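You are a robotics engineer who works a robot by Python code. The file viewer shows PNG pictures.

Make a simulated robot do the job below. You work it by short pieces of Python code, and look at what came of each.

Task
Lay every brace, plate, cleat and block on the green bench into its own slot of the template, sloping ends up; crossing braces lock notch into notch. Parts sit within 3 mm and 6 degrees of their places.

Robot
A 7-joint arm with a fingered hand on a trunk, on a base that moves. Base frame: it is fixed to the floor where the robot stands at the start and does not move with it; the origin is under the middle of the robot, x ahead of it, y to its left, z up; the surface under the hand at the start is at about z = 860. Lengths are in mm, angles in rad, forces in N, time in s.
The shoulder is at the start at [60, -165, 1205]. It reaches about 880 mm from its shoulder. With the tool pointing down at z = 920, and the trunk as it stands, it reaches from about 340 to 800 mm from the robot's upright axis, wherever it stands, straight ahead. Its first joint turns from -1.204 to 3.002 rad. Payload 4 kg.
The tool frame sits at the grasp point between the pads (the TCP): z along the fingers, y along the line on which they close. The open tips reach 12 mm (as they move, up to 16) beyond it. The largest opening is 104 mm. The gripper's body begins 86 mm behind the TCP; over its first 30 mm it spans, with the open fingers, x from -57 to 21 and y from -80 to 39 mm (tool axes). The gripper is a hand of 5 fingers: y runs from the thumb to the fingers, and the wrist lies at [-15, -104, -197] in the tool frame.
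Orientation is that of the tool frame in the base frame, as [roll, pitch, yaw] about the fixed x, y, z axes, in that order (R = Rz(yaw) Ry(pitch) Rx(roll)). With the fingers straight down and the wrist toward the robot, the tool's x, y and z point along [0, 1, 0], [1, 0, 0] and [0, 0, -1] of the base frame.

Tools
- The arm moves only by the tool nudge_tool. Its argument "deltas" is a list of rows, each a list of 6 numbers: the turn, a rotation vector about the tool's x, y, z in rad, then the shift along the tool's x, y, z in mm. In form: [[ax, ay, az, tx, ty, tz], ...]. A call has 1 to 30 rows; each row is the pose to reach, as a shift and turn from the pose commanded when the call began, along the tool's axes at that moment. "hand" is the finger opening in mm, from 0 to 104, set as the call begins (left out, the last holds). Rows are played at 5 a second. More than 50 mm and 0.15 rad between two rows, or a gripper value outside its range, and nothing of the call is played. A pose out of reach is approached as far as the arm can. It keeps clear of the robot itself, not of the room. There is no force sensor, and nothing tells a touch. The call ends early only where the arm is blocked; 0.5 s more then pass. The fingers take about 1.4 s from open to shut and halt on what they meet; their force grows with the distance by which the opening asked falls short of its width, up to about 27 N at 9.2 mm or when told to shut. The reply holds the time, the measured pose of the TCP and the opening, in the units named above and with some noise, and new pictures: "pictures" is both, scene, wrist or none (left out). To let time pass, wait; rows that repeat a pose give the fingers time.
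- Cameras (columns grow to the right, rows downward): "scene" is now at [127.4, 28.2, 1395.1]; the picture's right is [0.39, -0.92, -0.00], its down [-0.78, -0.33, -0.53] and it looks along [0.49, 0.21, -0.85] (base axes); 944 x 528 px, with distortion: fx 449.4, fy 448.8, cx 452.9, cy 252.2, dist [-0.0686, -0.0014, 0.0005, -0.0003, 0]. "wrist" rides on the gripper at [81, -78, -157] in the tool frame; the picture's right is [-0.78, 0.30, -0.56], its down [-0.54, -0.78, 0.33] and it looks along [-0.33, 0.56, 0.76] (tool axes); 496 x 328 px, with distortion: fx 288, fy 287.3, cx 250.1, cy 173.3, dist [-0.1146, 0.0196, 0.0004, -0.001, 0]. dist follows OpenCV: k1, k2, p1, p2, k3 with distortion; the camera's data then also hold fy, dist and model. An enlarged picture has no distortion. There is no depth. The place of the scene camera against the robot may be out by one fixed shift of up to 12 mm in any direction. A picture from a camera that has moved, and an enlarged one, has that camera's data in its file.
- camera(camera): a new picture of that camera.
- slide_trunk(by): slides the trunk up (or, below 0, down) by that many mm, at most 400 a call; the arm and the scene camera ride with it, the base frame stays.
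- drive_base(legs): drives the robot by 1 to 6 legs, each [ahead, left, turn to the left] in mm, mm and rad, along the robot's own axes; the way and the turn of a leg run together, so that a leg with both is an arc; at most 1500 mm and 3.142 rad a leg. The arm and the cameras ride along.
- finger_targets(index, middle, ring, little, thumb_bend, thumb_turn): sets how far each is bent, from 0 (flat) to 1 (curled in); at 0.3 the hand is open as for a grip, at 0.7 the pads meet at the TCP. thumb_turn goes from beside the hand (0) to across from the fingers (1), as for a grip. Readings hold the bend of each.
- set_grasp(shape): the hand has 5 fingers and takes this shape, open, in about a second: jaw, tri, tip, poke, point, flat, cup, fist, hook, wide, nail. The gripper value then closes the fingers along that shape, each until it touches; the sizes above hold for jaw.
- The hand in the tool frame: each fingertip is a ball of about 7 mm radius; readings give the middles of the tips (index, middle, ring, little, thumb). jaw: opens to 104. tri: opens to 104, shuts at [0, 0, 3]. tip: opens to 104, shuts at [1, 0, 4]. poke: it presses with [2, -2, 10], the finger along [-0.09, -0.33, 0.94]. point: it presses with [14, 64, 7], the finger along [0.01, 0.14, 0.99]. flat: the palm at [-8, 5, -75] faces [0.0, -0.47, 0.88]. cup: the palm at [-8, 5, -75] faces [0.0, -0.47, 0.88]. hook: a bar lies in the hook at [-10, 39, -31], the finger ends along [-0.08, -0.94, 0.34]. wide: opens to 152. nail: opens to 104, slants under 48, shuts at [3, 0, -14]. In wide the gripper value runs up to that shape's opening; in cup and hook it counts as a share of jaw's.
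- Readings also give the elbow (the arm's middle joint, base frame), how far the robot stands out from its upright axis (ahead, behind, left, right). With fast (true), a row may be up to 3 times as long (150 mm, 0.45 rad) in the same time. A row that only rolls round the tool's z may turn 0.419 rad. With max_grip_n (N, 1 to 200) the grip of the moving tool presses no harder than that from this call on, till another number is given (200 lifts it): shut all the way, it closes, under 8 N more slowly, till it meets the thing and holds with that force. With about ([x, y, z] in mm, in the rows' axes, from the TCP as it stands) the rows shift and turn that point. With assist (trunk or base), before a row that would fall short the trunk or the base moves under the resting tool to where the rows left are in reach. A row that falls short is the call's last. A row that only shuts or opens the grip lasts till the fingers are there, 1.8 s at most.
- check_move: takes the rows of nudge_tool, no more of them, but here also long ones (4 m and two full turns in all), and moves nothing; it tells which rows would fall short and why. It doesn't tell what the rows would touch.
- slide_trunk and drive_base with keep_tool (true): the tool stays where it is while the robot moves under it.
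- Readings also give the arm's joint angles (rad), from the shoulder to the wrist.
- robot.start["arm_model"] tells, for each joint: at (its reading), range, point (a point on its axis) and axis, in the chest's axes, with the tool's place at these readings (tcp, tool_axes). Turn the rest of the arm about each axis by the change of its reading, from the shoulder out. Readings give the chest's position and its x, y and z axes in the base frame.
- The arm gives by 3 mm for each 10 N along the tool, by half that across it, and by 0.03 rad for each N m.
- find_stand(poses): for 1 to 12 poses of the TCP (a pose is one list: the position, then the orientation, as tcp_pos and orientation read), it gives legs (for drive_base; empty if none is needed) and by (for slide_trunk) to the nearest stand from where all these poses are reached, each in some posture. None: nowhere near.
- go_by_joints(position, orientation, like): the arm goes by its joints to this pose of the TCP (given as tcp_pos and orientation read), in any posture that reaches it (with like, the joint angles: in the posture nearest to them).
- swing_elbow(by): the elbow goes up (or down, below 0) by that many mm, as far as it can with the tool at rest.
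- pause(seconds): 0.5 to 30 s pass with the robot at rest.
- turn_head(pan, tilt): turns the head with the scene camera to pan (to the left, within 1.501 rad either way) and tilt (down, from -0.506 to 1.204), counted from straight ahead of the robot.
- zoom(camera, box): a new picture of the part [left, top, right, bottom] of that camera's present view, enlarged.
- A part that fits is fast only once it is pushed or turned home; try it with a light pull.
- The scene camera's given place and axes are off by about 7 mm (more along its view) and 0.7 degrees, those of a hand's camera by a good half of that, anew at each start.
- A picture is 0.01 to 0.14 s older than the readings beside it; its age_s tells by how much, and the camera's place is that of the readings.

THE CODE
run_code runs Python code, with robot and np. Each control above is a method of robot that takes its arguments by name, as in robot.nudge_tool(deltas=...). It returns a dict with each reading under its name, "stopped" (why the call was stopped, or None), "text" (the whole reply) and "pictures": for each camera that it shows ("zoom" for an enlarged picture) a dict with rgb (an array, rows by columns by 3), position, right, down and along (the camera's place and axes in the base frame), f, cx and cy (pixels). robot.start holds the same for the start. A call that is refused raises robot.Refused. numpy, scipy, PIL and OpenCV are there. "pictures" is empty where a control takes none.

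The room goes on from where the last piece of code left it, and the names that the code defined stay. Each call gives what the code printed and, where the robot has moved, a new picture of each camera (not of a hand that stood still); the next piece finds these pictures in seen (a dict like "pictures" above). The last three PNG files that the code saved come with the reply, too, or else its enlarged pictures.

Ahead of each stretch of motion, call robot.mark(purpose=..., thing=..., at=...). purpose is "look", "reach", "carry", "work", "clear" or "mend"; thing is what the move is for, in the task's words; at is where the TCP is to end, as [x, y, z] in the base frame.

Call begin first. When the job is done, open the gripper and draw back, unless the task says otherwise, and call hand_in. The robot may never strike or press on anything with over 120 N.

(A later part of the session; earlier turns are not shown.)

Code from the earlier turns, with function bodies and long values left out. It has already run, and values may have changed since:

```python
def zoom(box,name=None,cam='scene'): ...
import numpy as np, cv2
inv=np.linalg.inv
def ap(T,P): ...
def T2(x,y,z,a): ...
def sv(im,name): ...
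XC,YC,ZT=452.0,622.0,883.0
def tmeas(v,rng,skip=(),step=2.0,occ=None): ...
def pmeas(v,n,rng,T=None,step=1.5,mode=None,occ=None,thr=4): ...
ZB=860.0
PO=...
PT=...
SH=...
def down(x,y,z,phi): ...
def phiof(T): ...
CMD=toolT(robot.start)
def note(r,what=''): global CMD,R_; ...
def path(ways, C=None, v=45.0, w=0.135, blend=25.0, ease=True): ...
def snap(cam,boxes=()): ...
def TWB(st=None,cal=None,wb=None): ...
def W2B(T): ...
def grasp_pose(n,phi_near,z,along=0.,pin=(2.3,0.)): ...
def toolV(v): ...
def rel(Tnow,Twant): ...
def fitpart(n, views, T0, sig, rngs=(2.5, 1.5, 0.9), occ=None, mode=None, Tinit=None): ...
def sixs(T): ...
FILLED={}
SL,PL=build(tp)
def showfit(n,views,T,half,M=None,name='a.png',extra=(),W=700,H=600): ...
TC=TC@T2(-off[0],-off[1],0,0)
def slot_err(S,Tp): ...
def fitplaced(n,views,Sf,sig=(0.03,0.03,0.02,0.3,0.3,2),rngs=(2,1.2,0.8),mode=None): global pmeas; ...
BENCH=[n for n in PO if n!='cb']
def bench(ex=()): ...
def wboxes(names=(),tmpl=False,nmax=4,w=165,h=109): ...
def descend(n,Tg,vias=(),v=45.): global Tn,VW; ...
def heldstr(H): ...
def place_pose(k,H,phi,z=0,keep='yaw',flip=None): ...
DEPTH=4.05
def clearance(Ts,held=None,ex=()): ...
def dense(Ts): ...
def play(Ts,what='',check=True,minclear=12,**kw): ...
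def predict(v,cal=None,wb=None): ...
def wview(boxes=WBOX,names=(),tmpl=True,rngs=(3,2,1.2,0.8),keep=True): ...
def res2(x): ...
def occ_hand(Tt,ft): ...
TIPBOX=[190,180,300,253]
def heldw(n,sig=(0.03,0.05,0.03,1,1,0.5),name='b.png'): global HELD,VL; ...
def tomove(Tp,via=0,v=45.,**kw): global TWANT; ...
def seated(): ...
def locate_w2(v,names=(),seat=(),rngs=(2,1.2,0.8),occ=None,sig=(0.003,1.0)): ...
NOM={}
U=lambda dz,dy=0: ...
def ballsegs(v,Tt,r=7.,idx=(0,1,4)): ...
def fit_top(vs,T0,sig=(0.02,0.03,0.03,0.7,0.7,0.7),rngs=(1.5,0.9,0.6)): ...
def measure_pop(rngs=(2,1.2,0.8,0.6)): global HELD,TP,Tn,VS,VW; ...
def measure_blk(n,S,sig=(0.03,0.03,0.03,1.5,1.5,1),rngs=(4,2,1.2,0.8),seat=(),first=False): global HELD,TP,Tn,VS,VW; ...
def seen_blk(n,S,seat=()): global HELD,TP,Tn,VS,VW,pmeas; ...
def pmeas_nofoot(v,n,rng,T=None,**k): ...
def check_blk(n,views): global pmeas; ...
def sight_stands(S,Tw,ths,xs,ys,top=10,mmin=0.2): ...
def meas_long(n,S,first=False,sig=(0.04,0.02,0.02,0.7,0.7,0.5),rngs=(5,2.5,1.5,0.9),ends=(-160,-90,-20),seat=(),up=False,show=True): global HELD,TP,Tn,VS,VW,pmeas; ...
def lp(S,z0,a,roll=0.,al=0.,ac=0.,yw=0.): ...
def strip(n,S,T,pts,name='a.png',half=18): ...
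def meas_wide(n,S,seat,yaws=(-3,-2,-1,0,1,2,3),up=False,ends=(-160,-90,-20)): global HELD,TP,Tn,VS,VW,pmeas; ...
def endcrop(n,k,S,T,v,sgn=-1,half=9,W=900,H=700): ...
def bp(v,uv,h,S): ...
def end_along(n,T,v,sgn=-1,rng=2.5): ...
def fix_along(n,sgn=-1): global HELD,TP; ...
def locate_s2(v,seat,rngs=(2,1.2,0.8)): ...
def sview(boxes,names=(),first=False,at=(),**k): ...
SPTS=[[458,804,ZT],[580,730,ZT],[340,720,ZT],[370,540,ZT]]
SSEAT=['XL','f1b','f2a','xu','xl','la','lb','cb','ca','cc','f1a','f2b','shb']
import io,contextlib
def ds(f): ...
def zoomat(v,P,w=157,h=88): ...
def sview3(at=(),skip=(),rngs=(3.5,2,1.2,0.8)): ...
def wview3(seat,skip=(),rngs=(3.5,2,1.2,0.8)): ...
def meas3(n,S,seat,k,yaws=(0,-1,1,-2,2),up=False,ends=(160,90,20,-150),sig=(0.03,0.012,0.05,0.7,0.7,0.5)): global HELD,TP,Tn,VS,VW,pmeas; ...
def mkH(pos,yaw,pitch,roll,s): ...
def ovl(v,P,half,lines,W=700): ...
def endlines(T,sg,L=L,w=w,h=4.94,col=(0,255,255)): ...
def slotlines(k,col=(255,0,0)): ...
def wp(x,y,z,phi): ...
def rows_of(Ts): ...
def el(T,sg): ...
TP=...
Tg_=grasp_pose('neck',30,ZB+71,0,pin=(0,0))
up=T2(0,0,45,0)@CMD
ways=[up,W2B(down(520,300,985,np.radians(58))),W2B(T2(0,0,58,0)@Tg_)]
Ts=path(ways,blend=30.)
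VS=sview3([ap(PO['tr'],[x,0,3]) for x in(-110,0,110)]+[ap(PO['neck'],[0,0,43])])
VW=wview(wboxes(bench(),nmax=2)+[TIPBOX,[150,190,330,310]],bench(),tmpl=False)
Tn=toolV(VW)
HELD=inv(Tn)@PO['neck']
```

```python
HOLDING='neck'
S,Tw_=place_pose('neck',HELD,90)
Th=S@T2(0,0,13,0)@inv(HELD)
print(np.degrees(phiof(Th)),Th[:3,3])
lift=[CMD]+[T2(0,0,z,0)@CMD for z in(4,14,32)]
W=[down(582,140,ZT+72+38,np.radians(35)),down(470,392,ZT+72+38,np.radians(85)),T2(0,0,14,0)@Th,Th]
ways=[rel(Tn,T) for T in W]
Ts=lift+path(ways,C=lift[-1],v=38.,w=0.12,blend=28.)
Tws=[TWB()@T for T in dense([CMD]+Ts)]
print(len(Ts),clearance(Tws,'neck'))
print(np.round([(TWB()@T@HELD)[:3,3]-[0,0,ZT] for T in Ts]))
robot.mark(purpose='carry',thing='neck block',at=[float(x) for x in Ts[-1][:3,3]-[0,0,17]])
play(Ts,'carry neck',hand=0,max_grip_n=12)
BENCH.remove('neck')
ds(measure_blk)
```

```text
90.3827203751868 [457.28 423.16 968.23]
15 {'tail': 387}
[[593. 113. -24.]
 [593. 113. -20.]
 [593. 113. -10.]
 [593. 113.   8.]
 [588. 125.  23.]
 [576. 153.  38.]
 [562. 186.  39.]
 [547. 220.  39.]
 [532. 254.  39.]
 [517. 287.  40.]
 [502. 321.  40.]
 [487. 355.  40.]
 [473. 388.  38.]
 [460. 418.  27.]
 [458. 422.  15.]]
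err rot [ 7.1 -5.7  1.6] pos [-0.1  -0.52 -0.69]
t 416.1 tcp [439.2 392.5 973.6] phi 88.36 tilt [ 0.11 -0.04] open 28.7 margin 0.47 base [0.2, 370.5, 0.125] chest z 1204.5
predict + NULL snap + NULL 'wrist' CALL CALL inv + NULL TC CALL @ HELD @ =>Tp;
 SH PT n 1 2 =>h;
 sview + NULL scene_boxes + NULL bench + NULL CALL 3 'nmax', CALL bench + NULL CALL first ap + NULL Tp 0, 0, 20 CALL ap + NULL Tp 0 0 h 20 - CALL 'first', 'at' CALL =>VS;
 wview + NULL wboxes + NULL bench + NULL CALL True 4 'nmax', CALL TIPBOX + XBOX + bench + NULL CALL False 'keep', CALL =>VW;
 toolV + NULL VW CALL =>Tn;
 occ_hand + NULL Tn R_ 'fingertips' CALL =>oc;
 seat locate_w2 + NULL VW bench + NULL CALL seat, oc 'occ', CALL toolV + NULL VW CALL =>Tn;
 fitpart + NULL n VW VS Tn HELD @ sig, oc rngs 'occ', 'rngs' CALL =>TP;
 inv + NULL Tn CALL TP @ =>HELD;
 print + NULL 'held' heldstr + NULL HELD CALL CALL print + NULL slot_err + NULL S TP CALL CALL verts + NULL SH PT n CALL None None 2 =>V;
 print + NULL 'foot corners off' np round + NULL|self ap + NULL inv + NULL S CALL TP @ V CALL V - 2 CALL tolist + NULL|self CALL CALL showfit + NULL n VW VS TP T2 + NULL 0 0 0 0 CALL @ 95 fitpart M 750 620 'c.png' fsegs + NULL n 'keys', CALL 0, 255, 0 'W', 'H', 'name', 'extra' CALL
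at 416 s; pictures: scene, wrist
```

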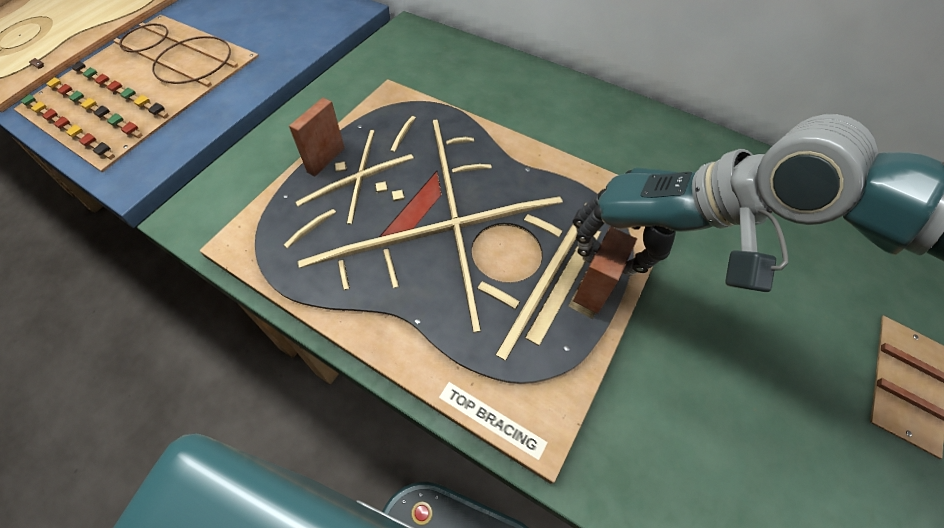

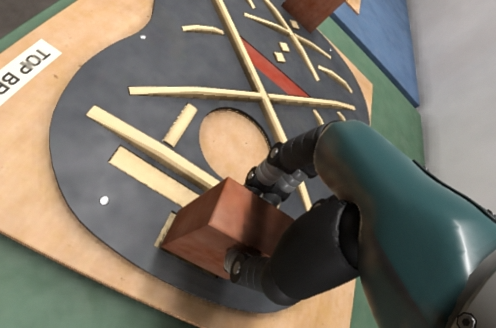

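```python
code='''
def views4(at,skip,seat):
    global VS,VW,Tn
    v=snap('scene');v.T=predict(v)
    for P in at: zoomat(v,P)
    for P in SPTS: zoomat(v,P,236,131)
    w=snap('wrist',[[70,70,235,180],[170,10,335,120],[130,165,295,275],[140,205,240,271],TIPBOX]);w.T=predict(w);oc=occ_hand(toolV(w),R_['fingertips'])
    add=[k for k in skip if k not in FILLED]
    for k in add: FILLED[k]=None
    tm=globals()['tmeas']
    if len([k for k in PL if k not in FILLED])==0: globals()['tmeas']=lambda *a,**k:dict(xy=[])
    try:
        locate_s2(v,SSEAT,(3.5,2,1.2,0.8));locate_w2(w,[],seat,rngs=(3.5,2,1.2,0.8),occ=oc)
    finally:
        globals()['tmeas']=tm
        for k in add: del FILLED[k]
    VS,VW=v,w;Tn=toolV(w)
def blk3(n,S,seat,mode=None,sig=(0.03,0.03,0.03,1.5,1.5,1),rngs=(4,2,1.2,0.8)):
    global TP,HELD,pmeas
    Tp=predict(snap('wrist'))@inv(TC)@HELD;h=SH[PT[n]][1][2]
    views4([ap(Tp,[-15,0,15]),ap(Tp,[0,0,h-20])],[n],seat);oc=occ_hand(Tn,R_['fingertips']);pm=pmeas
    if mode: pmeas=mode
    try: TP=fitpart(n,[VW,VS],Tn@HELD,sig,occ=oc,rngs=rngs)
    finally: pmeas=pm
    HELD=inv(Tn)@TP;print('held',heldstr(HELD));print(slot_err(S,TP))
    s=SH[PT[n]][1];V=np.array([[a*s[0]/2,b*s[1]/2,0] for a in(-1,1) for b in(-1,1)])
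    print('foot corners off',np.round(ap(inv(S)@TP,V)-V,2).tolist())
    showfit(n,[VW,VS],TP,95,fitpart.M,W=750,H=620,name='c.png')
def boxlines(n,T,col=(0,255,255),h=25):
    s=SH[PT[n]][1];c=[[-1,-1],[1,-1],[1,1],[-1,1],[-1,-1]]
    return [([ap(T,[a*s[0]/2,b*s[1]/2,0]) for a,b in c],col)]+[([ap(T,[a*s[0]/2,b*s[1]/2,z]) for z in(0,h)],col) for a,b in c[:4]]
'''
open('lib34.py','w').write(code);exec(code)
print(list(PL.keys()),[k for k in PL if k not in FILLED])
SEAT=['XL','XU','shb','f1b','tr','xu','xl','la']
blk3('neck',S,SEAT)
def footview(T):
    sg=np.sign(T[0,0]);P=ap(T,[-32*sg,0,0])
    sv(np.concatenate([ovl(VS,P,26,boxlines('neck',T)+slotlines('neck')),ovl(VW,P,30,boxlines('neck',T)+slotlines('neck'))],1),'b.png')
footview(TP)
```

```text
['XA', 'XB', 'xa', 'xb', 'tr', 'pop', 'neck', 'tail', 'shF', 'shN', 'f1F', 'f1N', 'f2F', 'f2N', 'lF', 'lN', 'c1', 'c2', 'c3', 'br'] ['neck']
scene2 708 0.25 shift at work [ 0.05  0.01 -0.02]
wrist2 344 0.28 {'XL': 86, 'XU': 52, 'shb': 16, 'f1b': 19, 'tr': 54, 'xu': 56, 'xl': 57, 'la': 4} vs pred [-0.7  1.6  0.2] [-0.66 -0.83  0.05] sd [0.32 0.28 0.56]
fit neck [85, 150] med 0.45 in 0.97 sd [0.7 2.2 1.2] [0.1  0.05 0.12]
held pos [-1.16 -0.29 72.17] yaw -0.14 pitch 0.45 roll 0.40
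part in slot: along 1.85 across -1.84 above 13.09 | yaw 0.57 pitch -0.47 roll -0.37 deg
foot corners off [[2.02, -2.17, 12.93], [1.68, -2.17, 12.72], [2.01, -1.52, 13.46], [1.68, -1.52, 13.24]]
at 416 s; pictures: c.png, b.png
```

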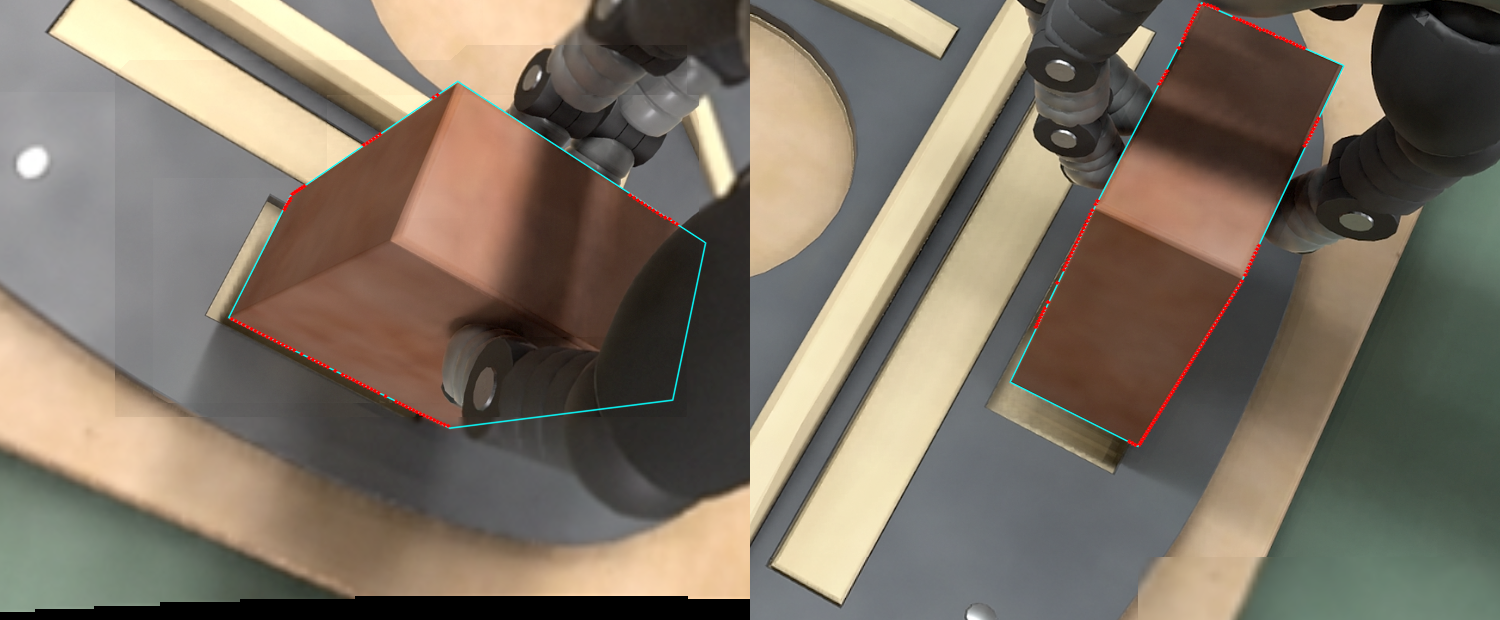

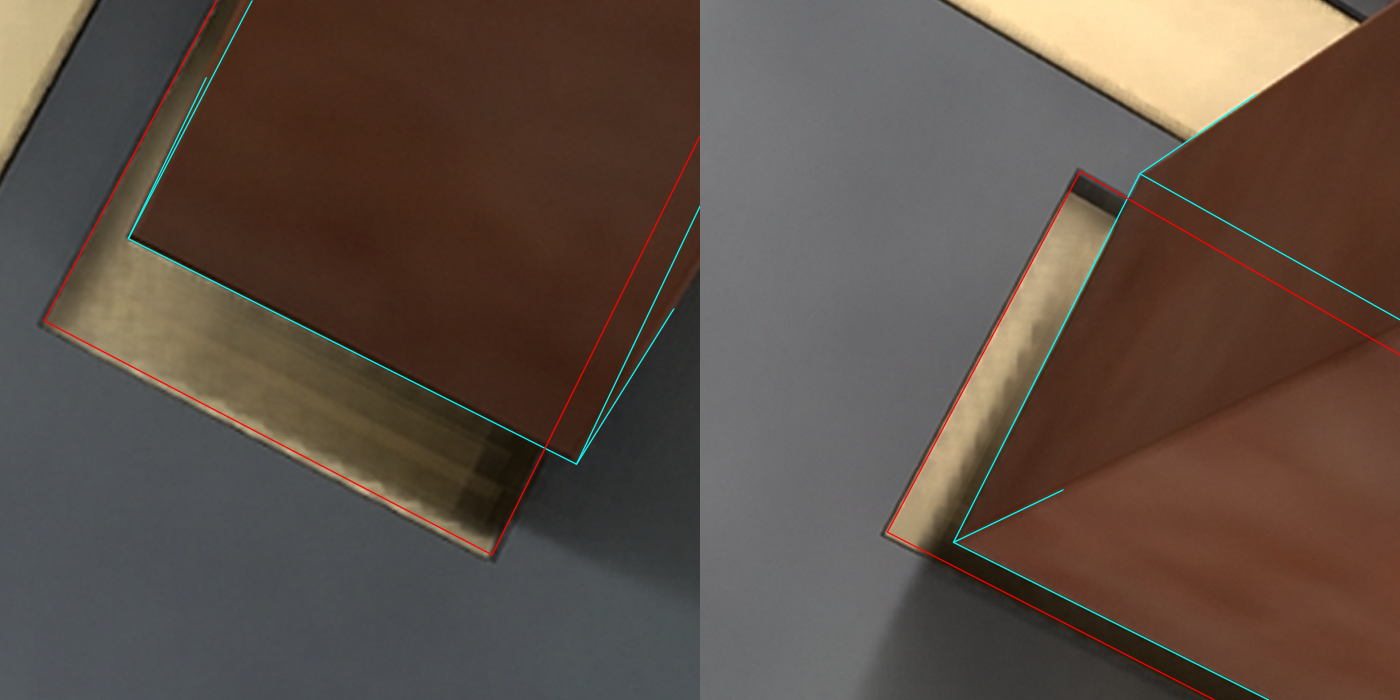

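```python
tomove(S@T2(0,0,3,0),via=4,v=18.)
blk3('neck',S,SEAT,rngs=(2.5,1.5,1.0,0.7))
footview(TP)
```

```text
err rot [-2.7  1.8 -3. ] pos [-0.44  1.39  1.52]
t 416.6 tcp [438.5 395.3 962. ] phi 87.96 tilt [-0.44  0.51] open 28.7 margin 0.47 base [0.2, 370.5, 0.125] chest z 1204.5
scene2 711 0.25 shift at work [-0.04 -0.1   0.02]
wrist2 336 0.28 {'XL': 86, 'XU': 50, 'shb': 15, 'f1b': 19, 'tr': 53, 'xu': 53, 'xl': 58, 'la': 2} vs pred [-2.   1.6 -0.4] [-0.56 -0.1  -0.32] sd [0.31 0.29 0.55]
fit neck [65, 199] med 0.47 in 0.94 sd [1.  1.9 1.3] [0.05 0.07 0.12]
held pos [ 0.49 -0.13 72.1 ] yaw -0.07 pitch -1.09 roll 0.35
part in slot: along -1.30 across 0.25 above 3.15 | yaw -0.01 pitch 1.43 roll 0.14 deg
foot corners off [[-1.29, 0.26, 3.91], [-1.28, 0.26, 3.99], [-1.31, 0.25, 2.32], [-1.3, 0.25, 2.4]]
at 417 s; pictures: scene, wrist, c.png, b.png
```

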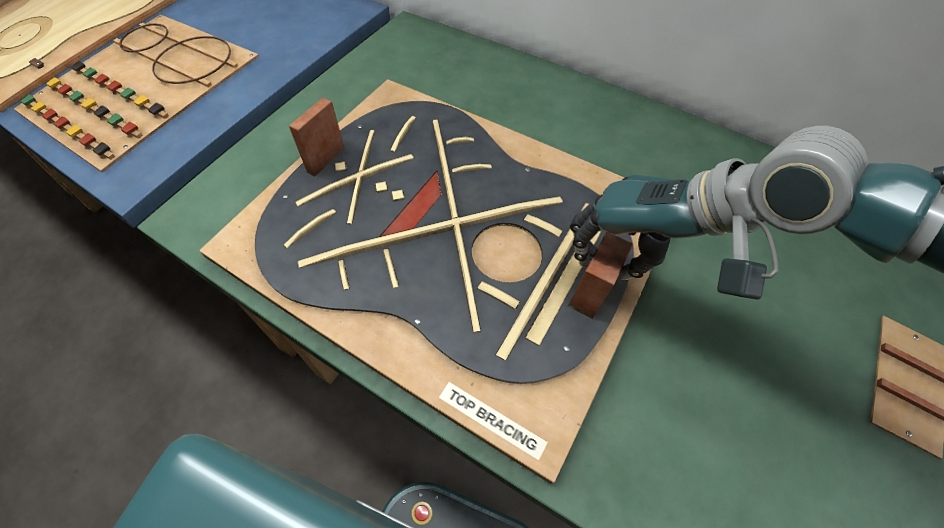

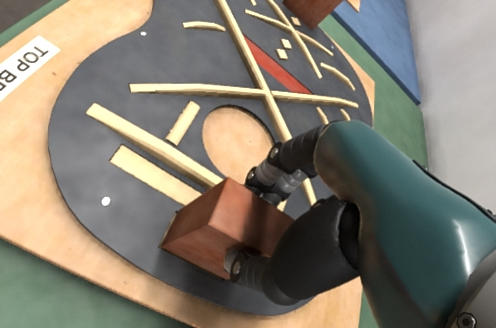

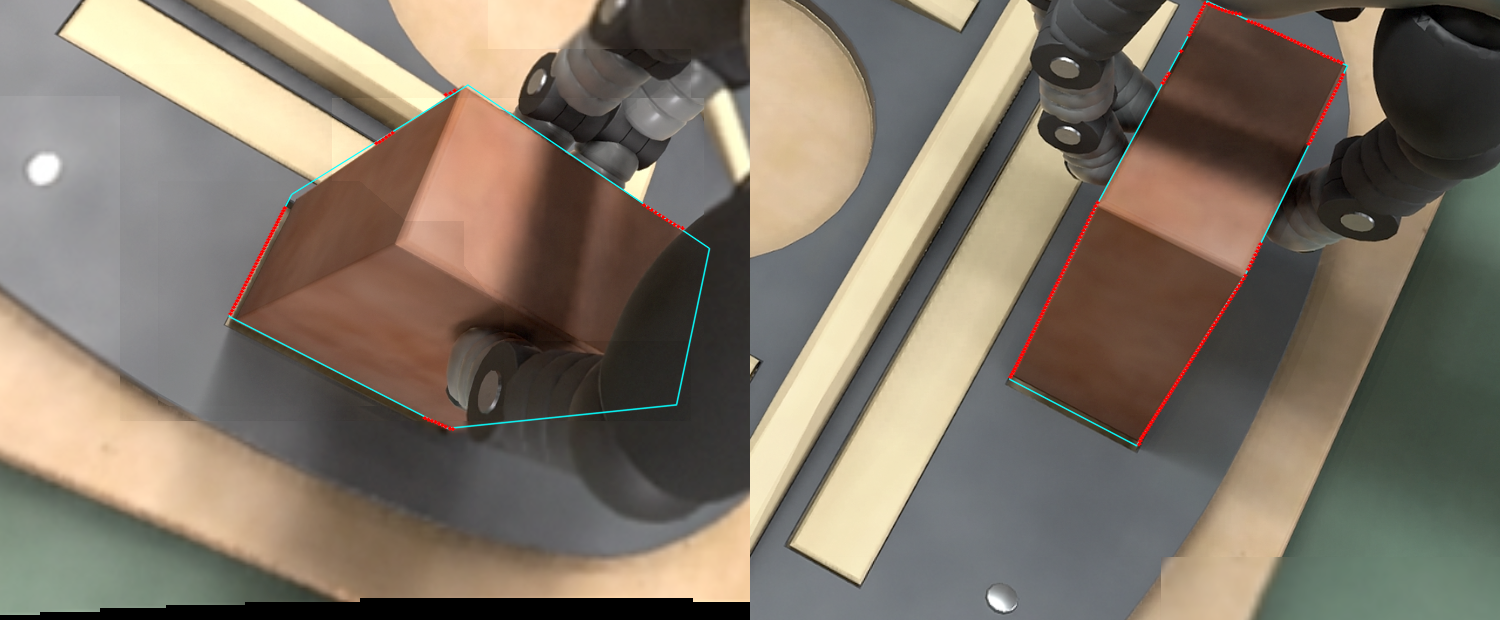

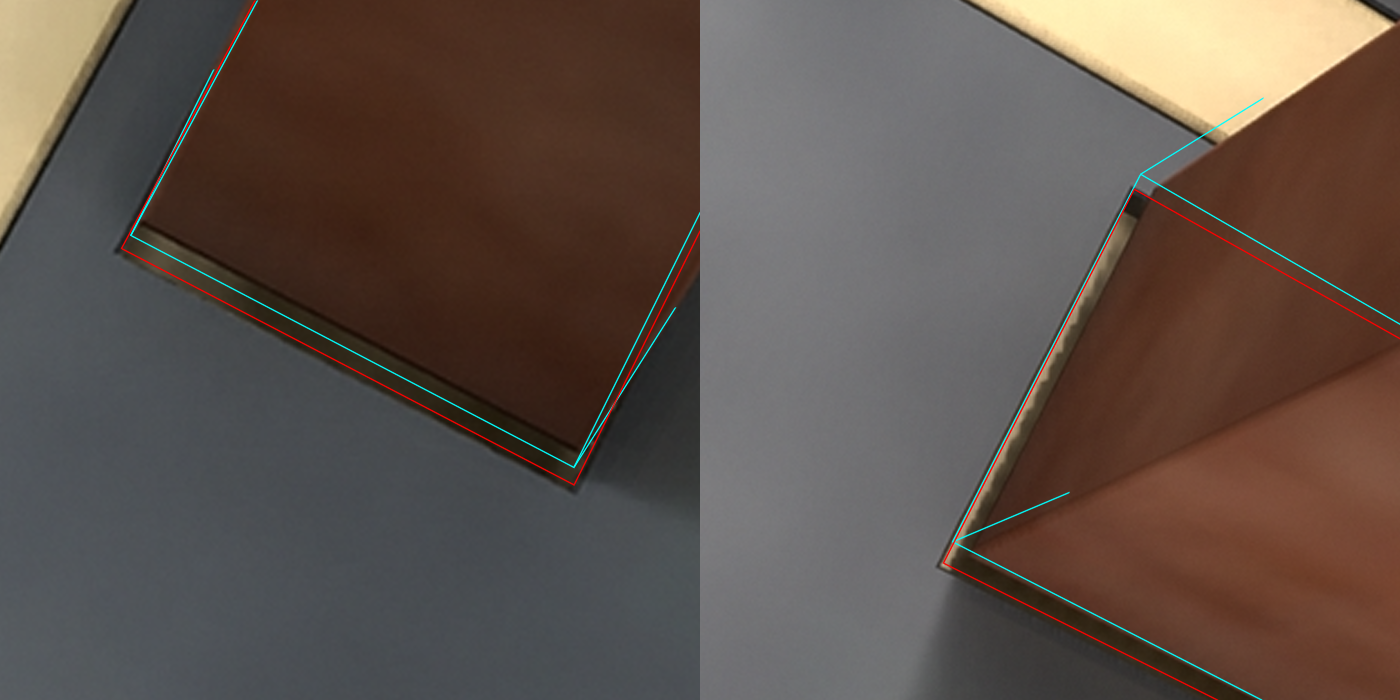

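```python
HELD=mkH([-1.16,-0.29,72.17],-0.14,0.45,0.40,np.sign(HELD[0,0]))
print('by old in-hand:',slot_err(S,Tn@HELD))
blk3('neck',S,SEAT,mode=pmeas_nofoot,rngs=(1.5,1.0,0.7),sig=(0.01,0.01,0.01,0.7,0.7,0.5))
footview(TP)
```

```text
by old in-hand: part in slot: along 0.35 across 0.09 above 3.07 | yaw 0.05 pitch -0.11 roll 0.09 deg
scene2 711 0.24 shift at work [-0.04 -0.1   0.02]
wrist2 327 0.33 {'XL': 85, 'XU': 48, 'shb': 15, 'f1b': 19, 'tr': 53, 'xu': 50, 'xl': 55, 'la': 2} vs pred [-1.7  1.6 -0.2] [-0.55 -0.01 -0.29] sd [0.31 0.29 0.56]
fit neck [64, 200] med 0.51 in 0.94 sd [1.  1.9 1.2] [0.05 0.07 0.13]
held pos [ 0.5  -0.2  71.94] yaw -0.07 pitch -0.99 roll 0.34
part in slot: along -1.31 across 0.25 above 3.28 | yaw -0.02 pitch 1.32 roll 0.13 deg
foot corners off [[-1.31, 0.26, 3.98], [-1.3, 0.26, 4.06], [-1.33, 0.24, 2.51], [-1.31, 0.24, 2.58]]
at 417 s; pictures: c.png, b.png
```

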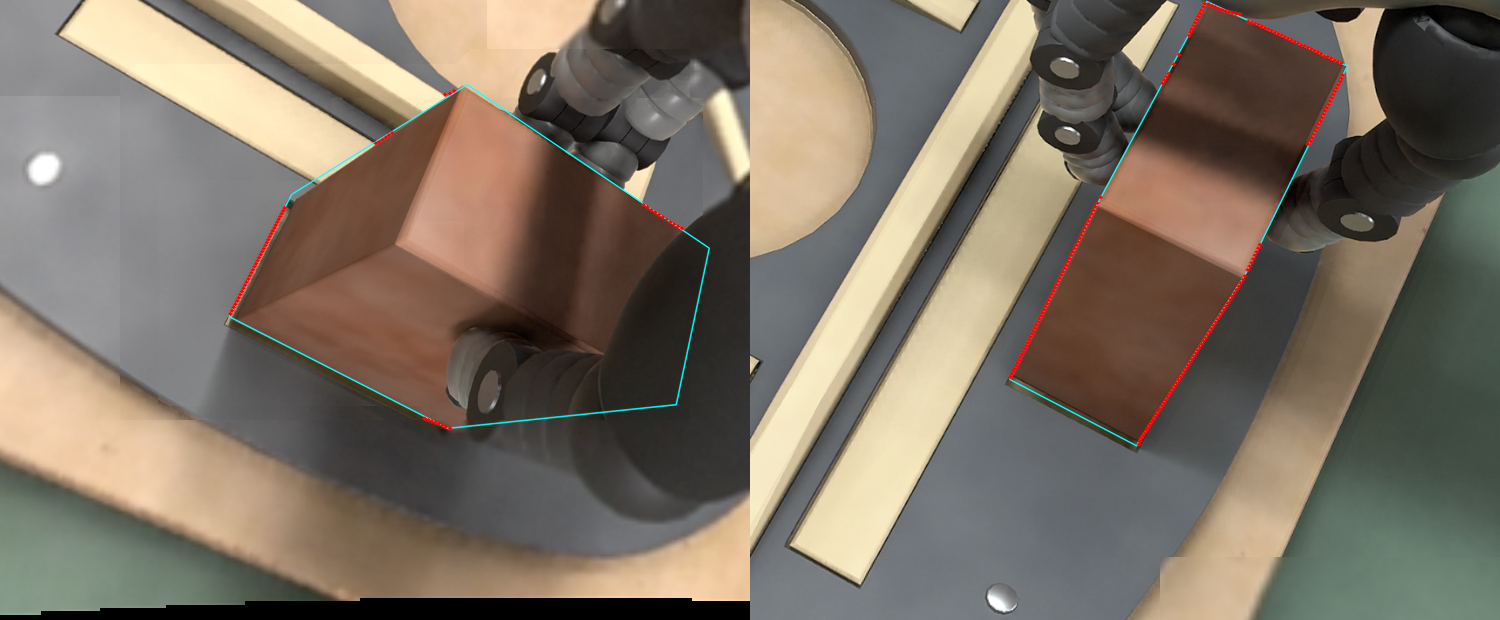

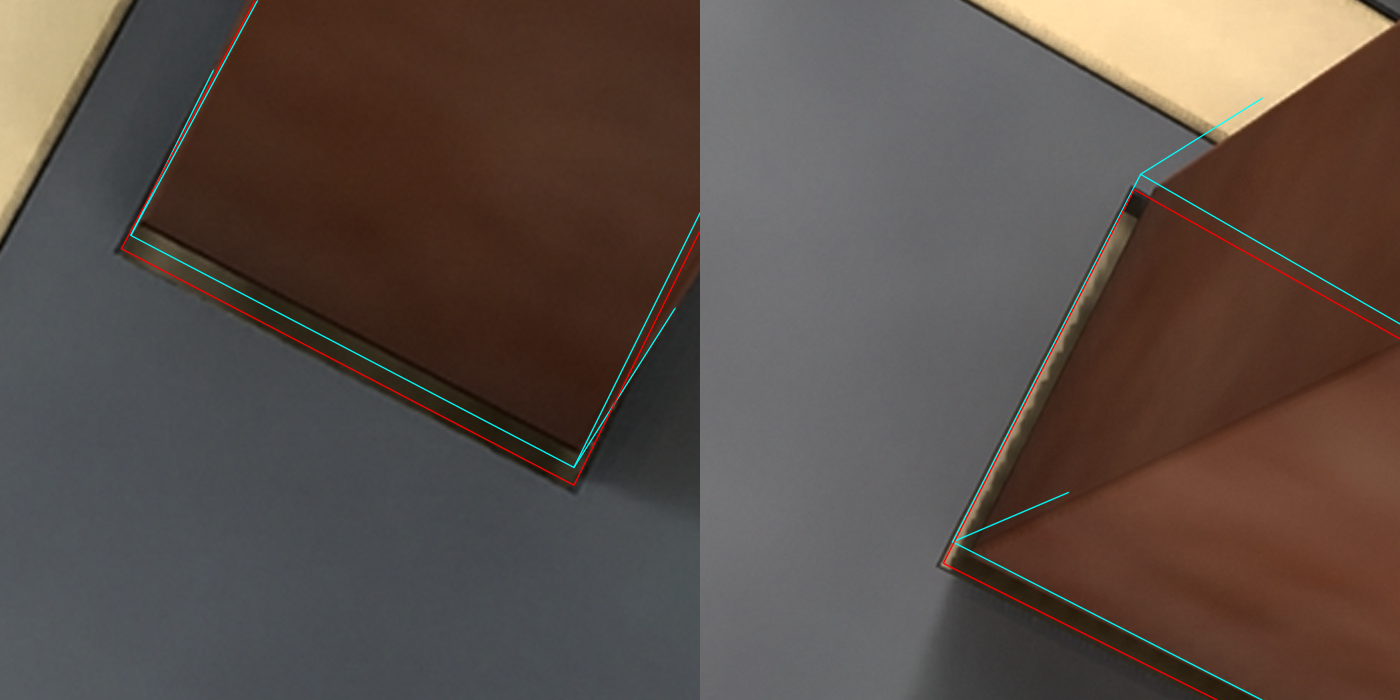

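```python
HELD=mkH([-1.16,-0.29,72.17],-0.14,0.45,0.40,np.sign(HELD[0,0]));TP=Tn@HELD
print(slot_err(S,TP));footview(TP)
```

```text
part in slot: along 0.35 across 0.16 above 3.04 | yaw 0.04 pitch -0.12 roll 0.07 deg
at 417 s; pictures: b.png
```

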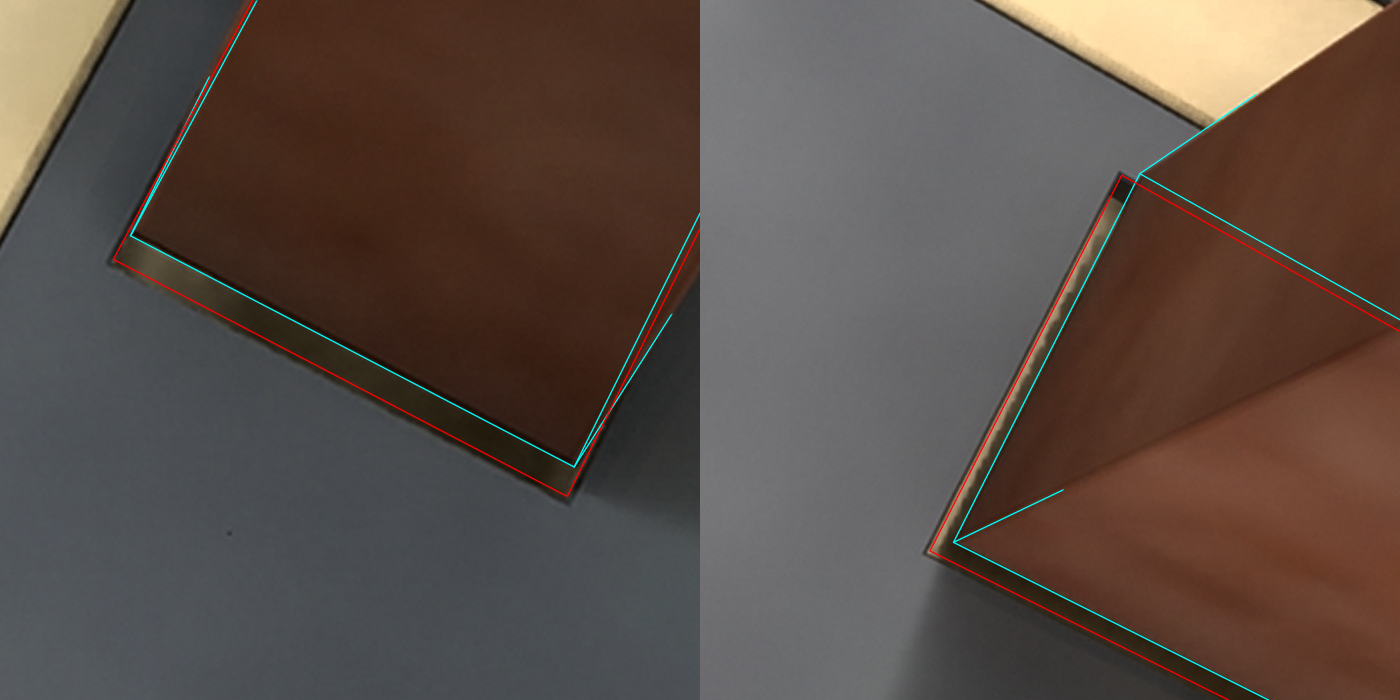

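```python
H0=HELD.copy()
Ts=[rel(Tn,S@T2(0,0,z,0)@inv(HELD)) for z in(1.2,-0.6,-2.2,-3.5)]
play(Ts,'insert neck')
Tp=predict(snap('wrist'))@inv(TC)@HELD
views4([ap(Tp,[-15,0,15]),ap(Tp,[0,0,66])],['neck'],SEAT);TP=Tn@HELD
print(slot_err(S,TP),R_['fingertips'])
def blkview(T):
    sg=np.sign(T[0,0]);s=SH['neck'][1];c=[[-1,-1],[1,-1],[1,1],[-1,1],[-1,-1]]
    ls=boxlines('neck',T,h=s[2])+[([ap(T,[a*s[0]/2,b*s[1]/2,s[2]]) for a,b in c],(0,255,255))]+slotlines('neck')
    P=ap(T,[-32*sg,0,4]);Q=ap(T,[-5*sg,0,s[2]])
    sv(np.concatenate([np.concatenate([ovl(VS,P,26,ls,W=600),ovl(VW,P,30,ls,W=600)],1),np.concatenate([ovl(VS,Q,45,ls,W=600),ovl(VW,ap(T,[-20*sg,0,s[2]]),32,ls,W=600)],1)],0),'b.png')
blkview(TP)
```

```text
err rot [ 3.8  5.  -0.7] pos [1.02 1.12 0.28]
t 417.8 tcp [437.3 396.4 955.2] phi 87.96 tilt [-0.85  0.24] open 29.1 margin 0.48 base [0.2, 370.5, 0.125] chest z 1204.5
scene2 712 0.24 shift at work [ 0.04 -0.12  0.01]
wrist2 324 0.32 {'XL': 85, 'XU': 46, 'shb': 15, 'f1b': 19, 'tr': 57, 'xu': 47, 'xl': 55} vs pred [-2.2  2.5  0.5] [ 0.57 -0.67 -0.44] sd [0.29 0.3  0.54]
part in slot: along -0.94 across 0.44 above -4.48 | yaw 0.06 pitch 0.40 roll -0.14 deg [[8.1, 21.5, 4.4], [-9.2, 21.2, 4.1], [-24.4, -3.7, -65.9], [-36.7, -5.5, -70.3], [-0.2, -23.0, 3.2]]
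at 418 s; pictures: scene, wrist, b.png
```

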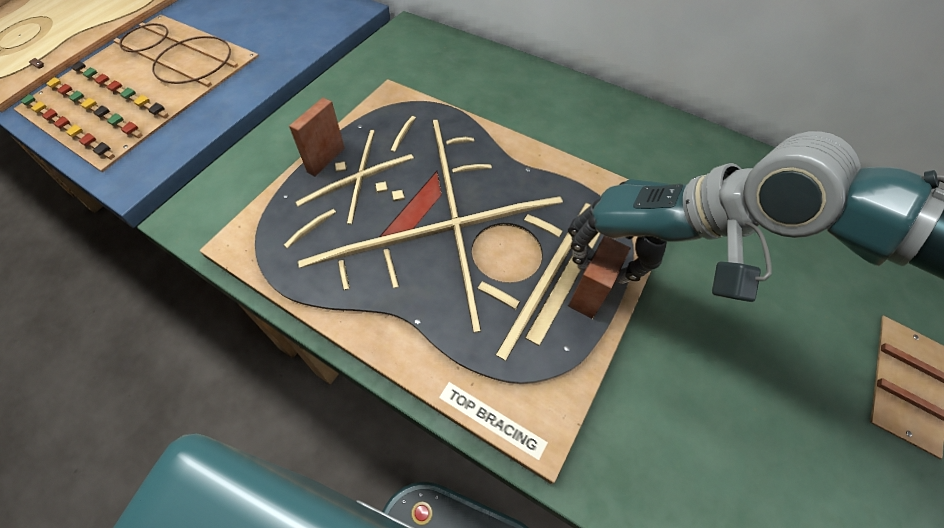

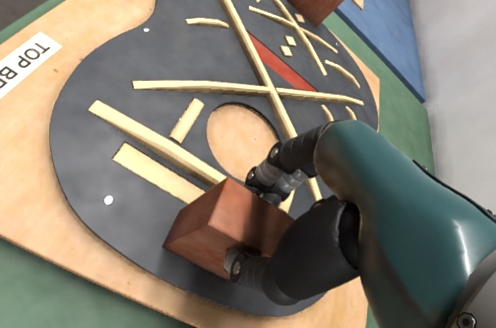

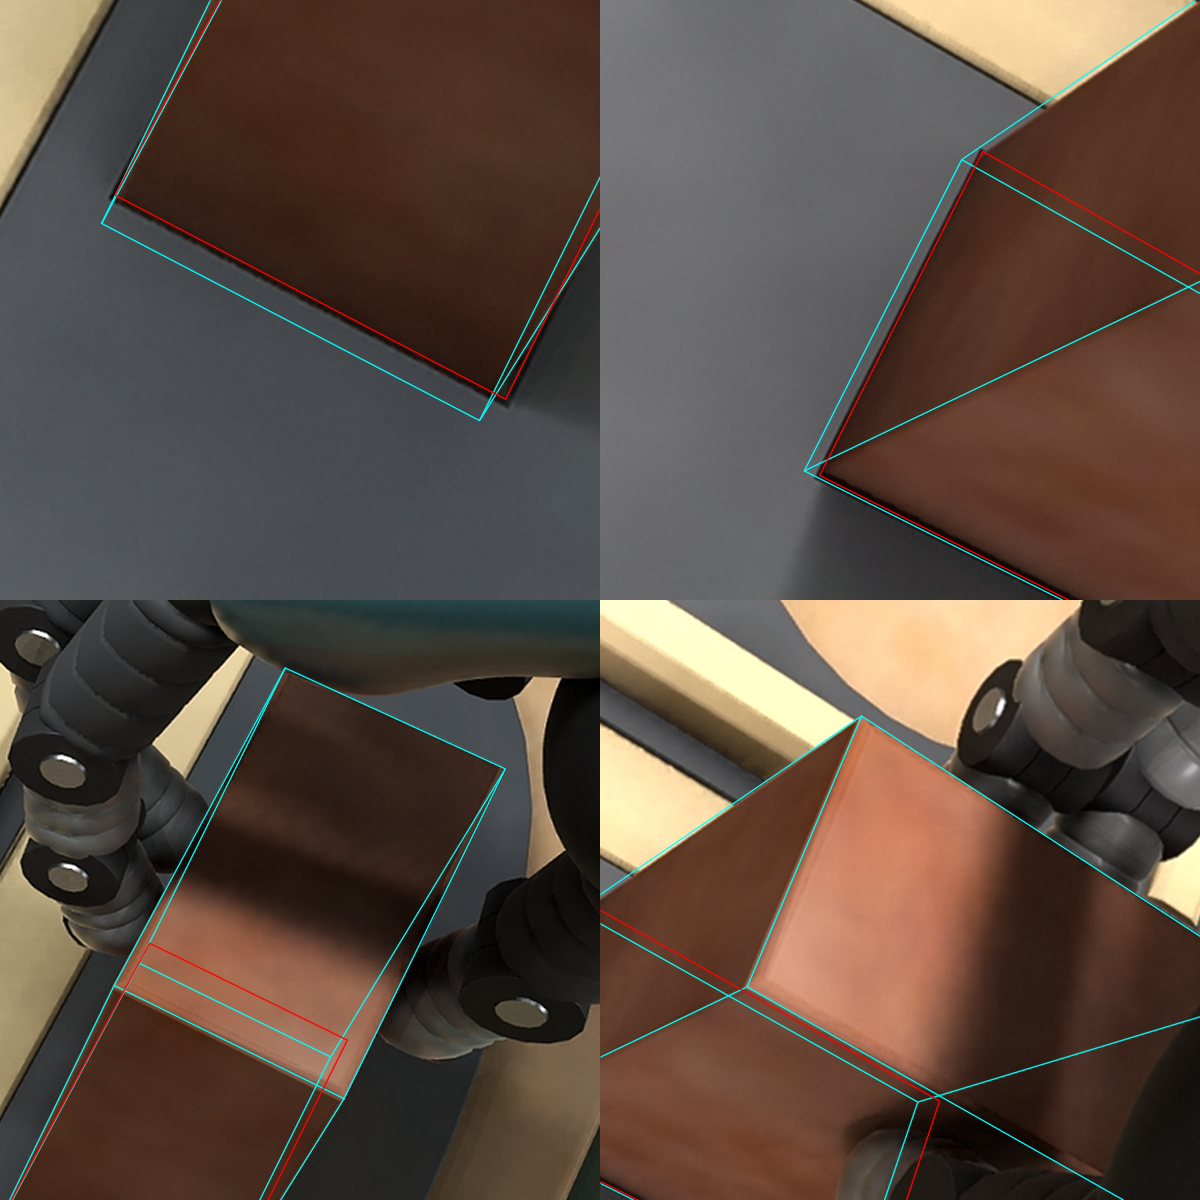

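```python
robot.mark(purpose='clear',thing='neck block',at=[float(x) for x in CMD[:3,3]+[0,0,70]])
play([CMD],'open neck',hand=48)
HOLDING=None;FILLED['neck']='neck';PO['neck']=S@T2(0,0,-DEPTH,0);LASTP='neck'
views4([ap(PO['neck'],[-15,0,15]),ap(PO['neck'],[0,0,66])],[],SEAT)
print(R_['opening'],np.round([ap(inv(PO['neck'])@Tn,p) for p in R_['fingertips']],1))
check_blk('neck',[VW,VS])
blkview(PO['neck'])
```

```text
err rot [ 0. -0.  0.] pos [ 0.1 -0.1 -0.5]
t 419.5 tcp [437.2 396.3 955.7] phi 87.96 tilt [-0.85  0.24] open 47.6 margin 0.48 base [0.2, 370.5, 0.125] chest z 1204.5
scene2 702 0.24 shift at work [-0.03 -0.05 -0.  ]
wrist2 337 0.3 {'XL': 85, 'XU': 47, 'shb': 15, 'f1b': 19, 'tr': 68, 'xu': 48, 'xl': 55} vs pred [-2.3  2.3  0.3] [ 0.56 -0.64 -0.39] sd [0.29 0.28 0.53]
47.6 [[ -9.9  31.   68.2]
 [  7.   31.7  69. ]
 [ 24.5  -6.7 128.6]
 [ 35.8  -7.8 135.1]
 [ -0.7 -32.   68.7]]
fit neck [65, 244] med 0.72 in 0.99 sd [1.  2.3 1.1] [0.11 0.08 0.08]
neck part in slot: along -0.45 across 0.02 above -0.53 | yaw -0.06 pitch 0.23 roll -0.02 deg
at 420 s; pictures: scene, wrist, c.png, b.png
```

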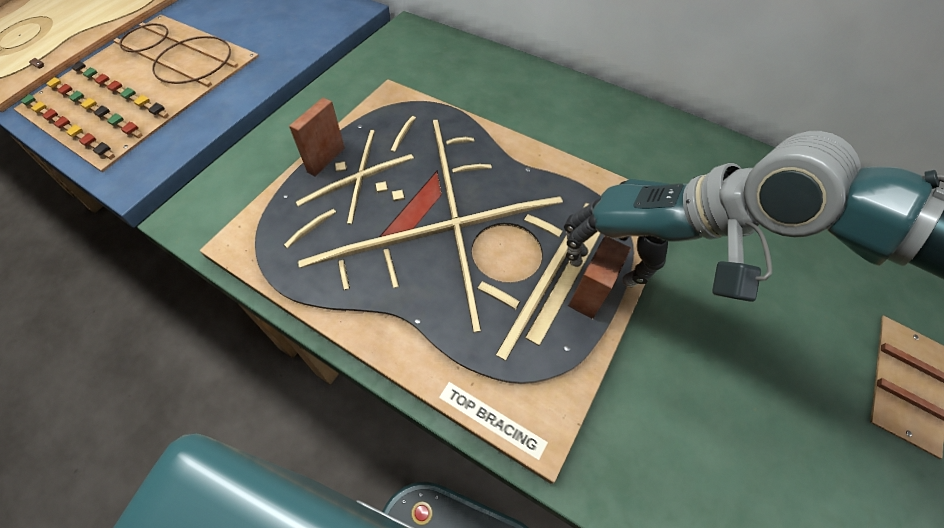

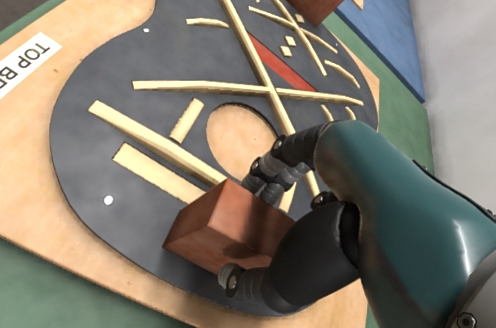

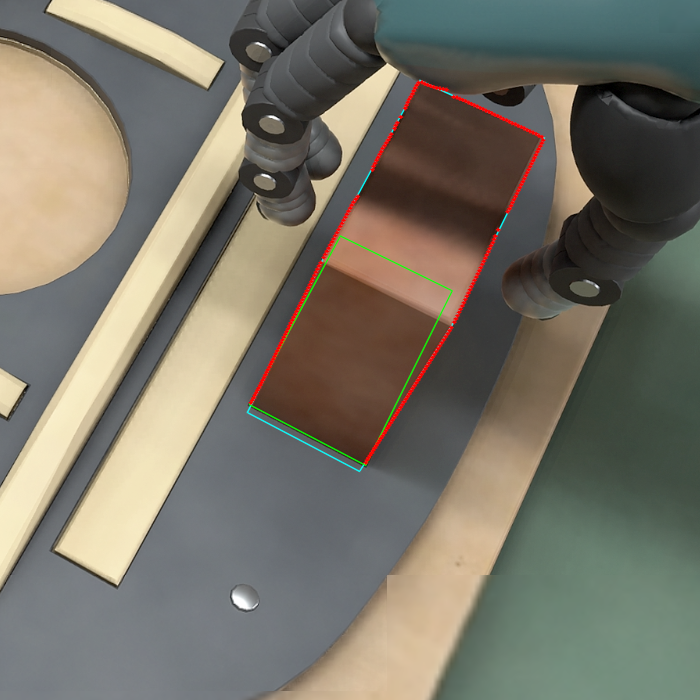

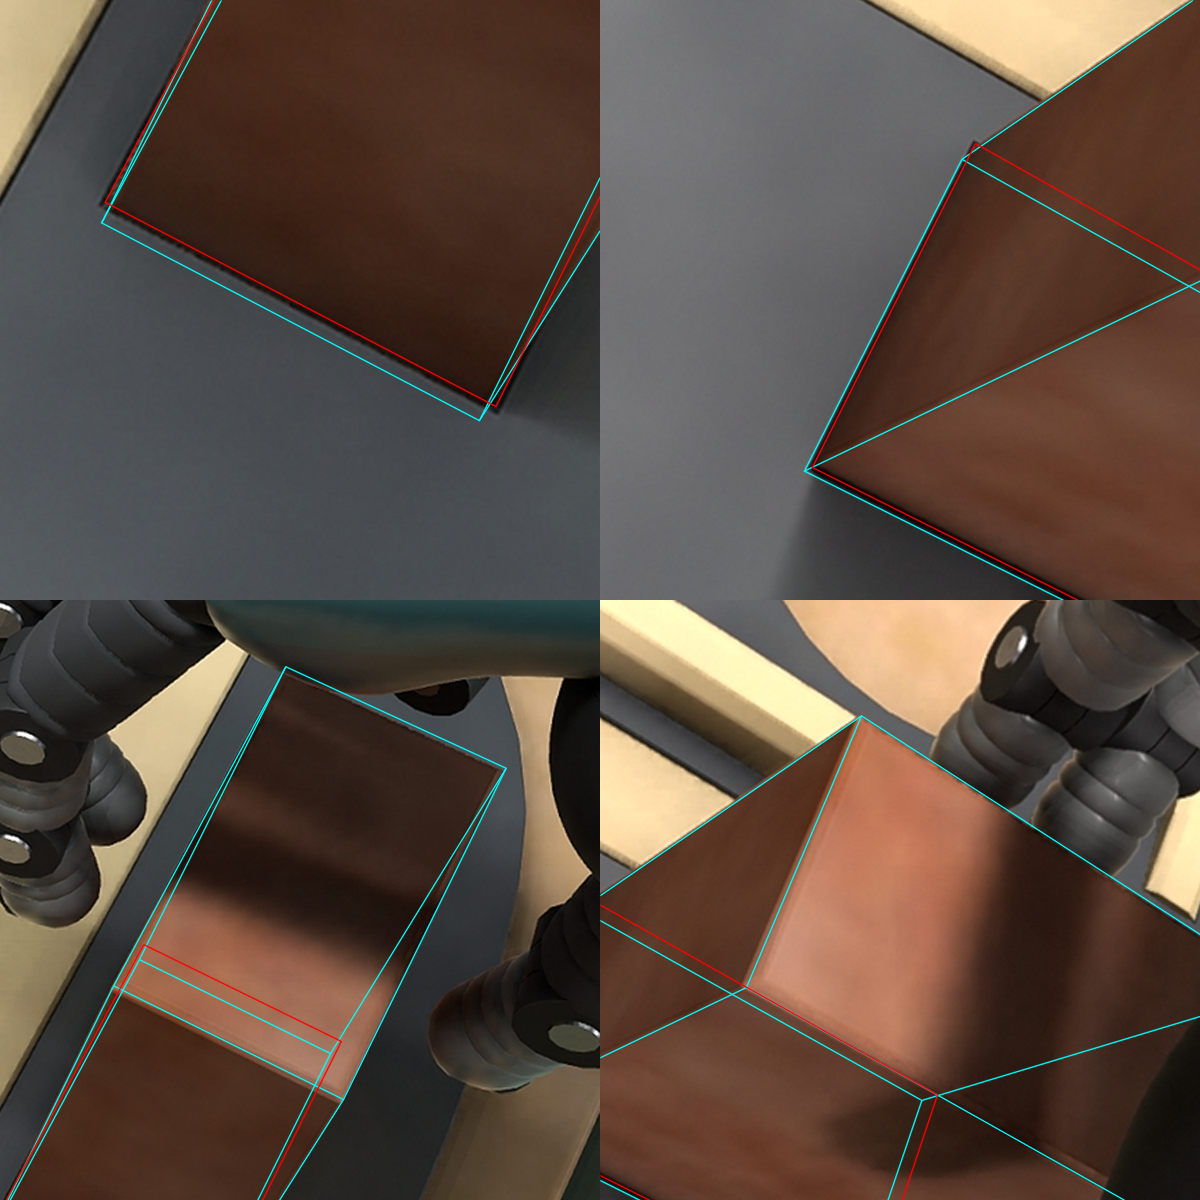

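```python
ways=[T2(0,0,62,0)@CMD,W2B(down(440,280,1060,np.radians(70)))]
Ts=path(ways,v=38.,blend=14.)
print(np.round([(TWB()@T)[:3,3] for T in Ts]))
robot.mark(purpose='clear',thing='neck block',at=[float(x) for x in Ts[-1][:3,3]])
play(Ts,'away')
```

```text
[[ 456.  425.  973.]
 [ 456.  423. 1008.]
 [ 453.  396. 1024.]
 [ 449.  362. 1035.]
 [ 445.  328. 1045.]
 [ 442.  294. 1056.]
 [ 440.  280. 1060.]]
err rot [-5.1  4.5  5.3] pos [-0.28  0.56  1.24]
t 421.4 tcp [ 416.6  252.6 1061.4] phi 67.68 tilt [-0.17  0.35] open 47.6 margin 0.26 base [0.2, 370.5, 0.125] chest z 1202.1
at 421 s; pictures: scene, wrist
```

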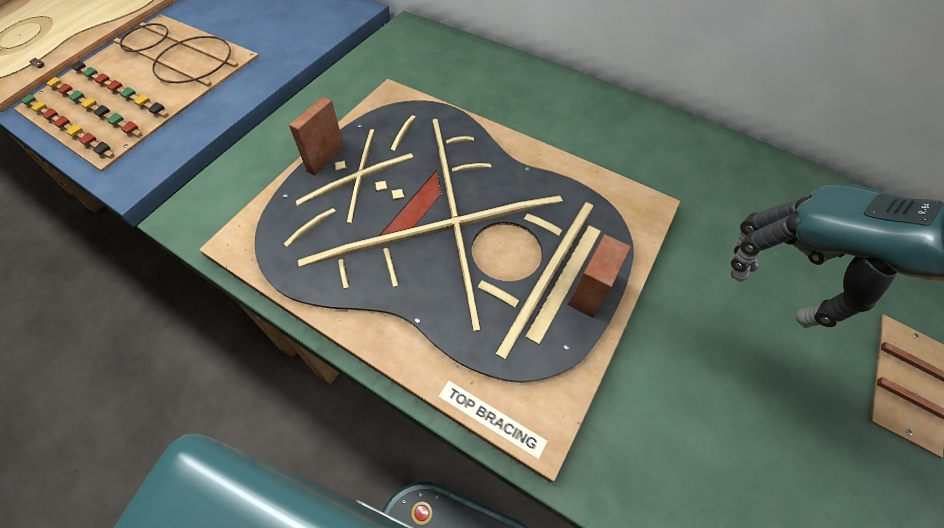

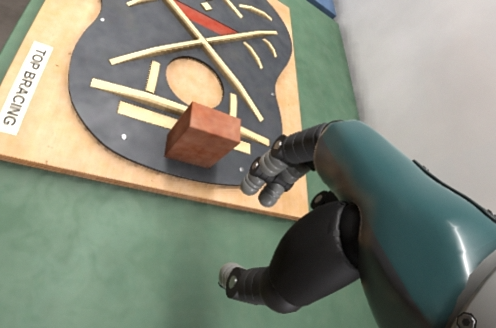

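```python
v=snap('scene');v.T=predict(v)
for l in (255,380,505):
    for t in (90,160,230,295): v.add(zoom([l,t,l+157,t+88]))
locate_s2(v,SSEAT,(3.5,2,1.2,0.8)) if False else None
tm=tmeas;tmeas=lambda *a,**k:dict(xy=[])
try: locate_s2(v,SSEAT,(3.5,2,1.2,0.8))
finally: tmeas=tm
for k,n in FILLED.items():
    try:
        with contextlib.redirect_stdout(io.StringIO()):
            T=fitplaced(n,[v],NOM.get(n,PO[n]),sig=(0.01,0.01,0.02,1.0,1.0,1.0))
        print('%-5s %-5s %3d'%(k,n,len(fitpart.M[0]['xy'])),slot_err(NOM.get(n,PO[n]),T))
    except Exception as e: print(k,n,'ERR',e)
ims=[robot.zoom(camera='scene',box=b)['pictures']['zoom']['rgb'] for b in([262,92,482,215],[270,180,490,303],[420,105,660,239],[440,225,680,360])]
sv(np.concatenate([np.concatenate(ims[:2],1),np.concatenate(ims[2:],1)],0),'a.png')
```

```text
scene2 723 0.33 shift at work [-0.18 -0.17  0.18]
c2    cb     31 part in slot: along -0.20 across -0.20 above -0.19 | yaw -0.27 pitch 0.00 roll 0.01 deg
c1    ca     31 part in slot: along 0.17 across 0.39 above 0.13 | yaw 0.01 pitch -0.00 roll -0.04 deg
c3    cc     30 part in slot: along -0.28 across -0.03 above 0.01 | yaw -0.14 pitch 0.01 roll -0.00 deg
lF    lb     82 part in slot: along -0.08 across 0.24 above -0.03 | yaw -0.20 pitch 0.05 roll -0.06 deg
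lN    la    109 part in slot: along -0.17 across 0.14 above -0.04 | yaw -0.16 pitch -0.02 roll -0.04 deg
f1N   f1b    56 part in slot: along 0.23 across -0.51 above -0.17 | yaw 0.04 pitch -0.02 roll -0.10 deg
shN   shb    67 part in slot: along -0.40 across 0.17 above 0.18 | yaw -0.10 pitch 0.02 roll -0.02 deg
f2N   f2a    46 part in slot: along 0.21 across -0.31 above -0.11 | yaw 0.03 pitch -0.01 roll -0.04 deg
f2F   f2b    54 part in slot: along -0.10 across -0.14 above -0.20 | yaw 0.01 pitch 0.05 roll -0.23 deg
shF   sha    65 part in slot: along -0.00 across 0.29 above 0.22 | yaw -0.07 pitch 0.00 roll -0.02 deg
xa    xl    157 part in slot: along 0.08 across 0.15 above 0.17 | yaw -0.07 pitch -0.21 roll 0.27 deg
br    br      0 part in slot: along 0.00 across 0.00 above 0.00 | yaw 0.00 pitch 0.00 roll 0.00 deg
xb    xu    179 part in slot: along 0.06 across 0.12 above 0.04 | yaw 0.30 pitch 0.14 roll -1.02 deg
pop   pop     0 part in slot: along 0.00 across 0.00 above 0.00 | yaw 0.00 pitch 0.00 roll 0.00 deg
tail  tail   77 part in slot: along 0.29 across -0.20 above 0.03 | yaw 0.00 pitch 0.14 roll 0.08 deg
f1F   f1a    73 part in slot: along 0.02 across -0.19 above -0.20 | yaw -0.03 pitch 0.06 roll -0.25 deg
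XA    XL    171 part in slot: along 0.13 across 0.09 above 0.08 | yaw -0.03 pitch 0.01 roll 0.56 deg
XB    XU    181 part in slot: along 0.14 across 0.13 above 0.20 | yaw -0.05 pitch 0.04 roll 0.12 deg
tr    tr    182 part in slot: along -0.06 across 0.07 above -0.03 | yaw 0.07 pitch -0.02 roll 0.19 deg
neck  neck  162 part in slot: along -0.98 across 0.35 above 0.72 | yaw 0.00 pitch -0.29 roll 0.17 deg
at 421 s; pictures: a.png
```

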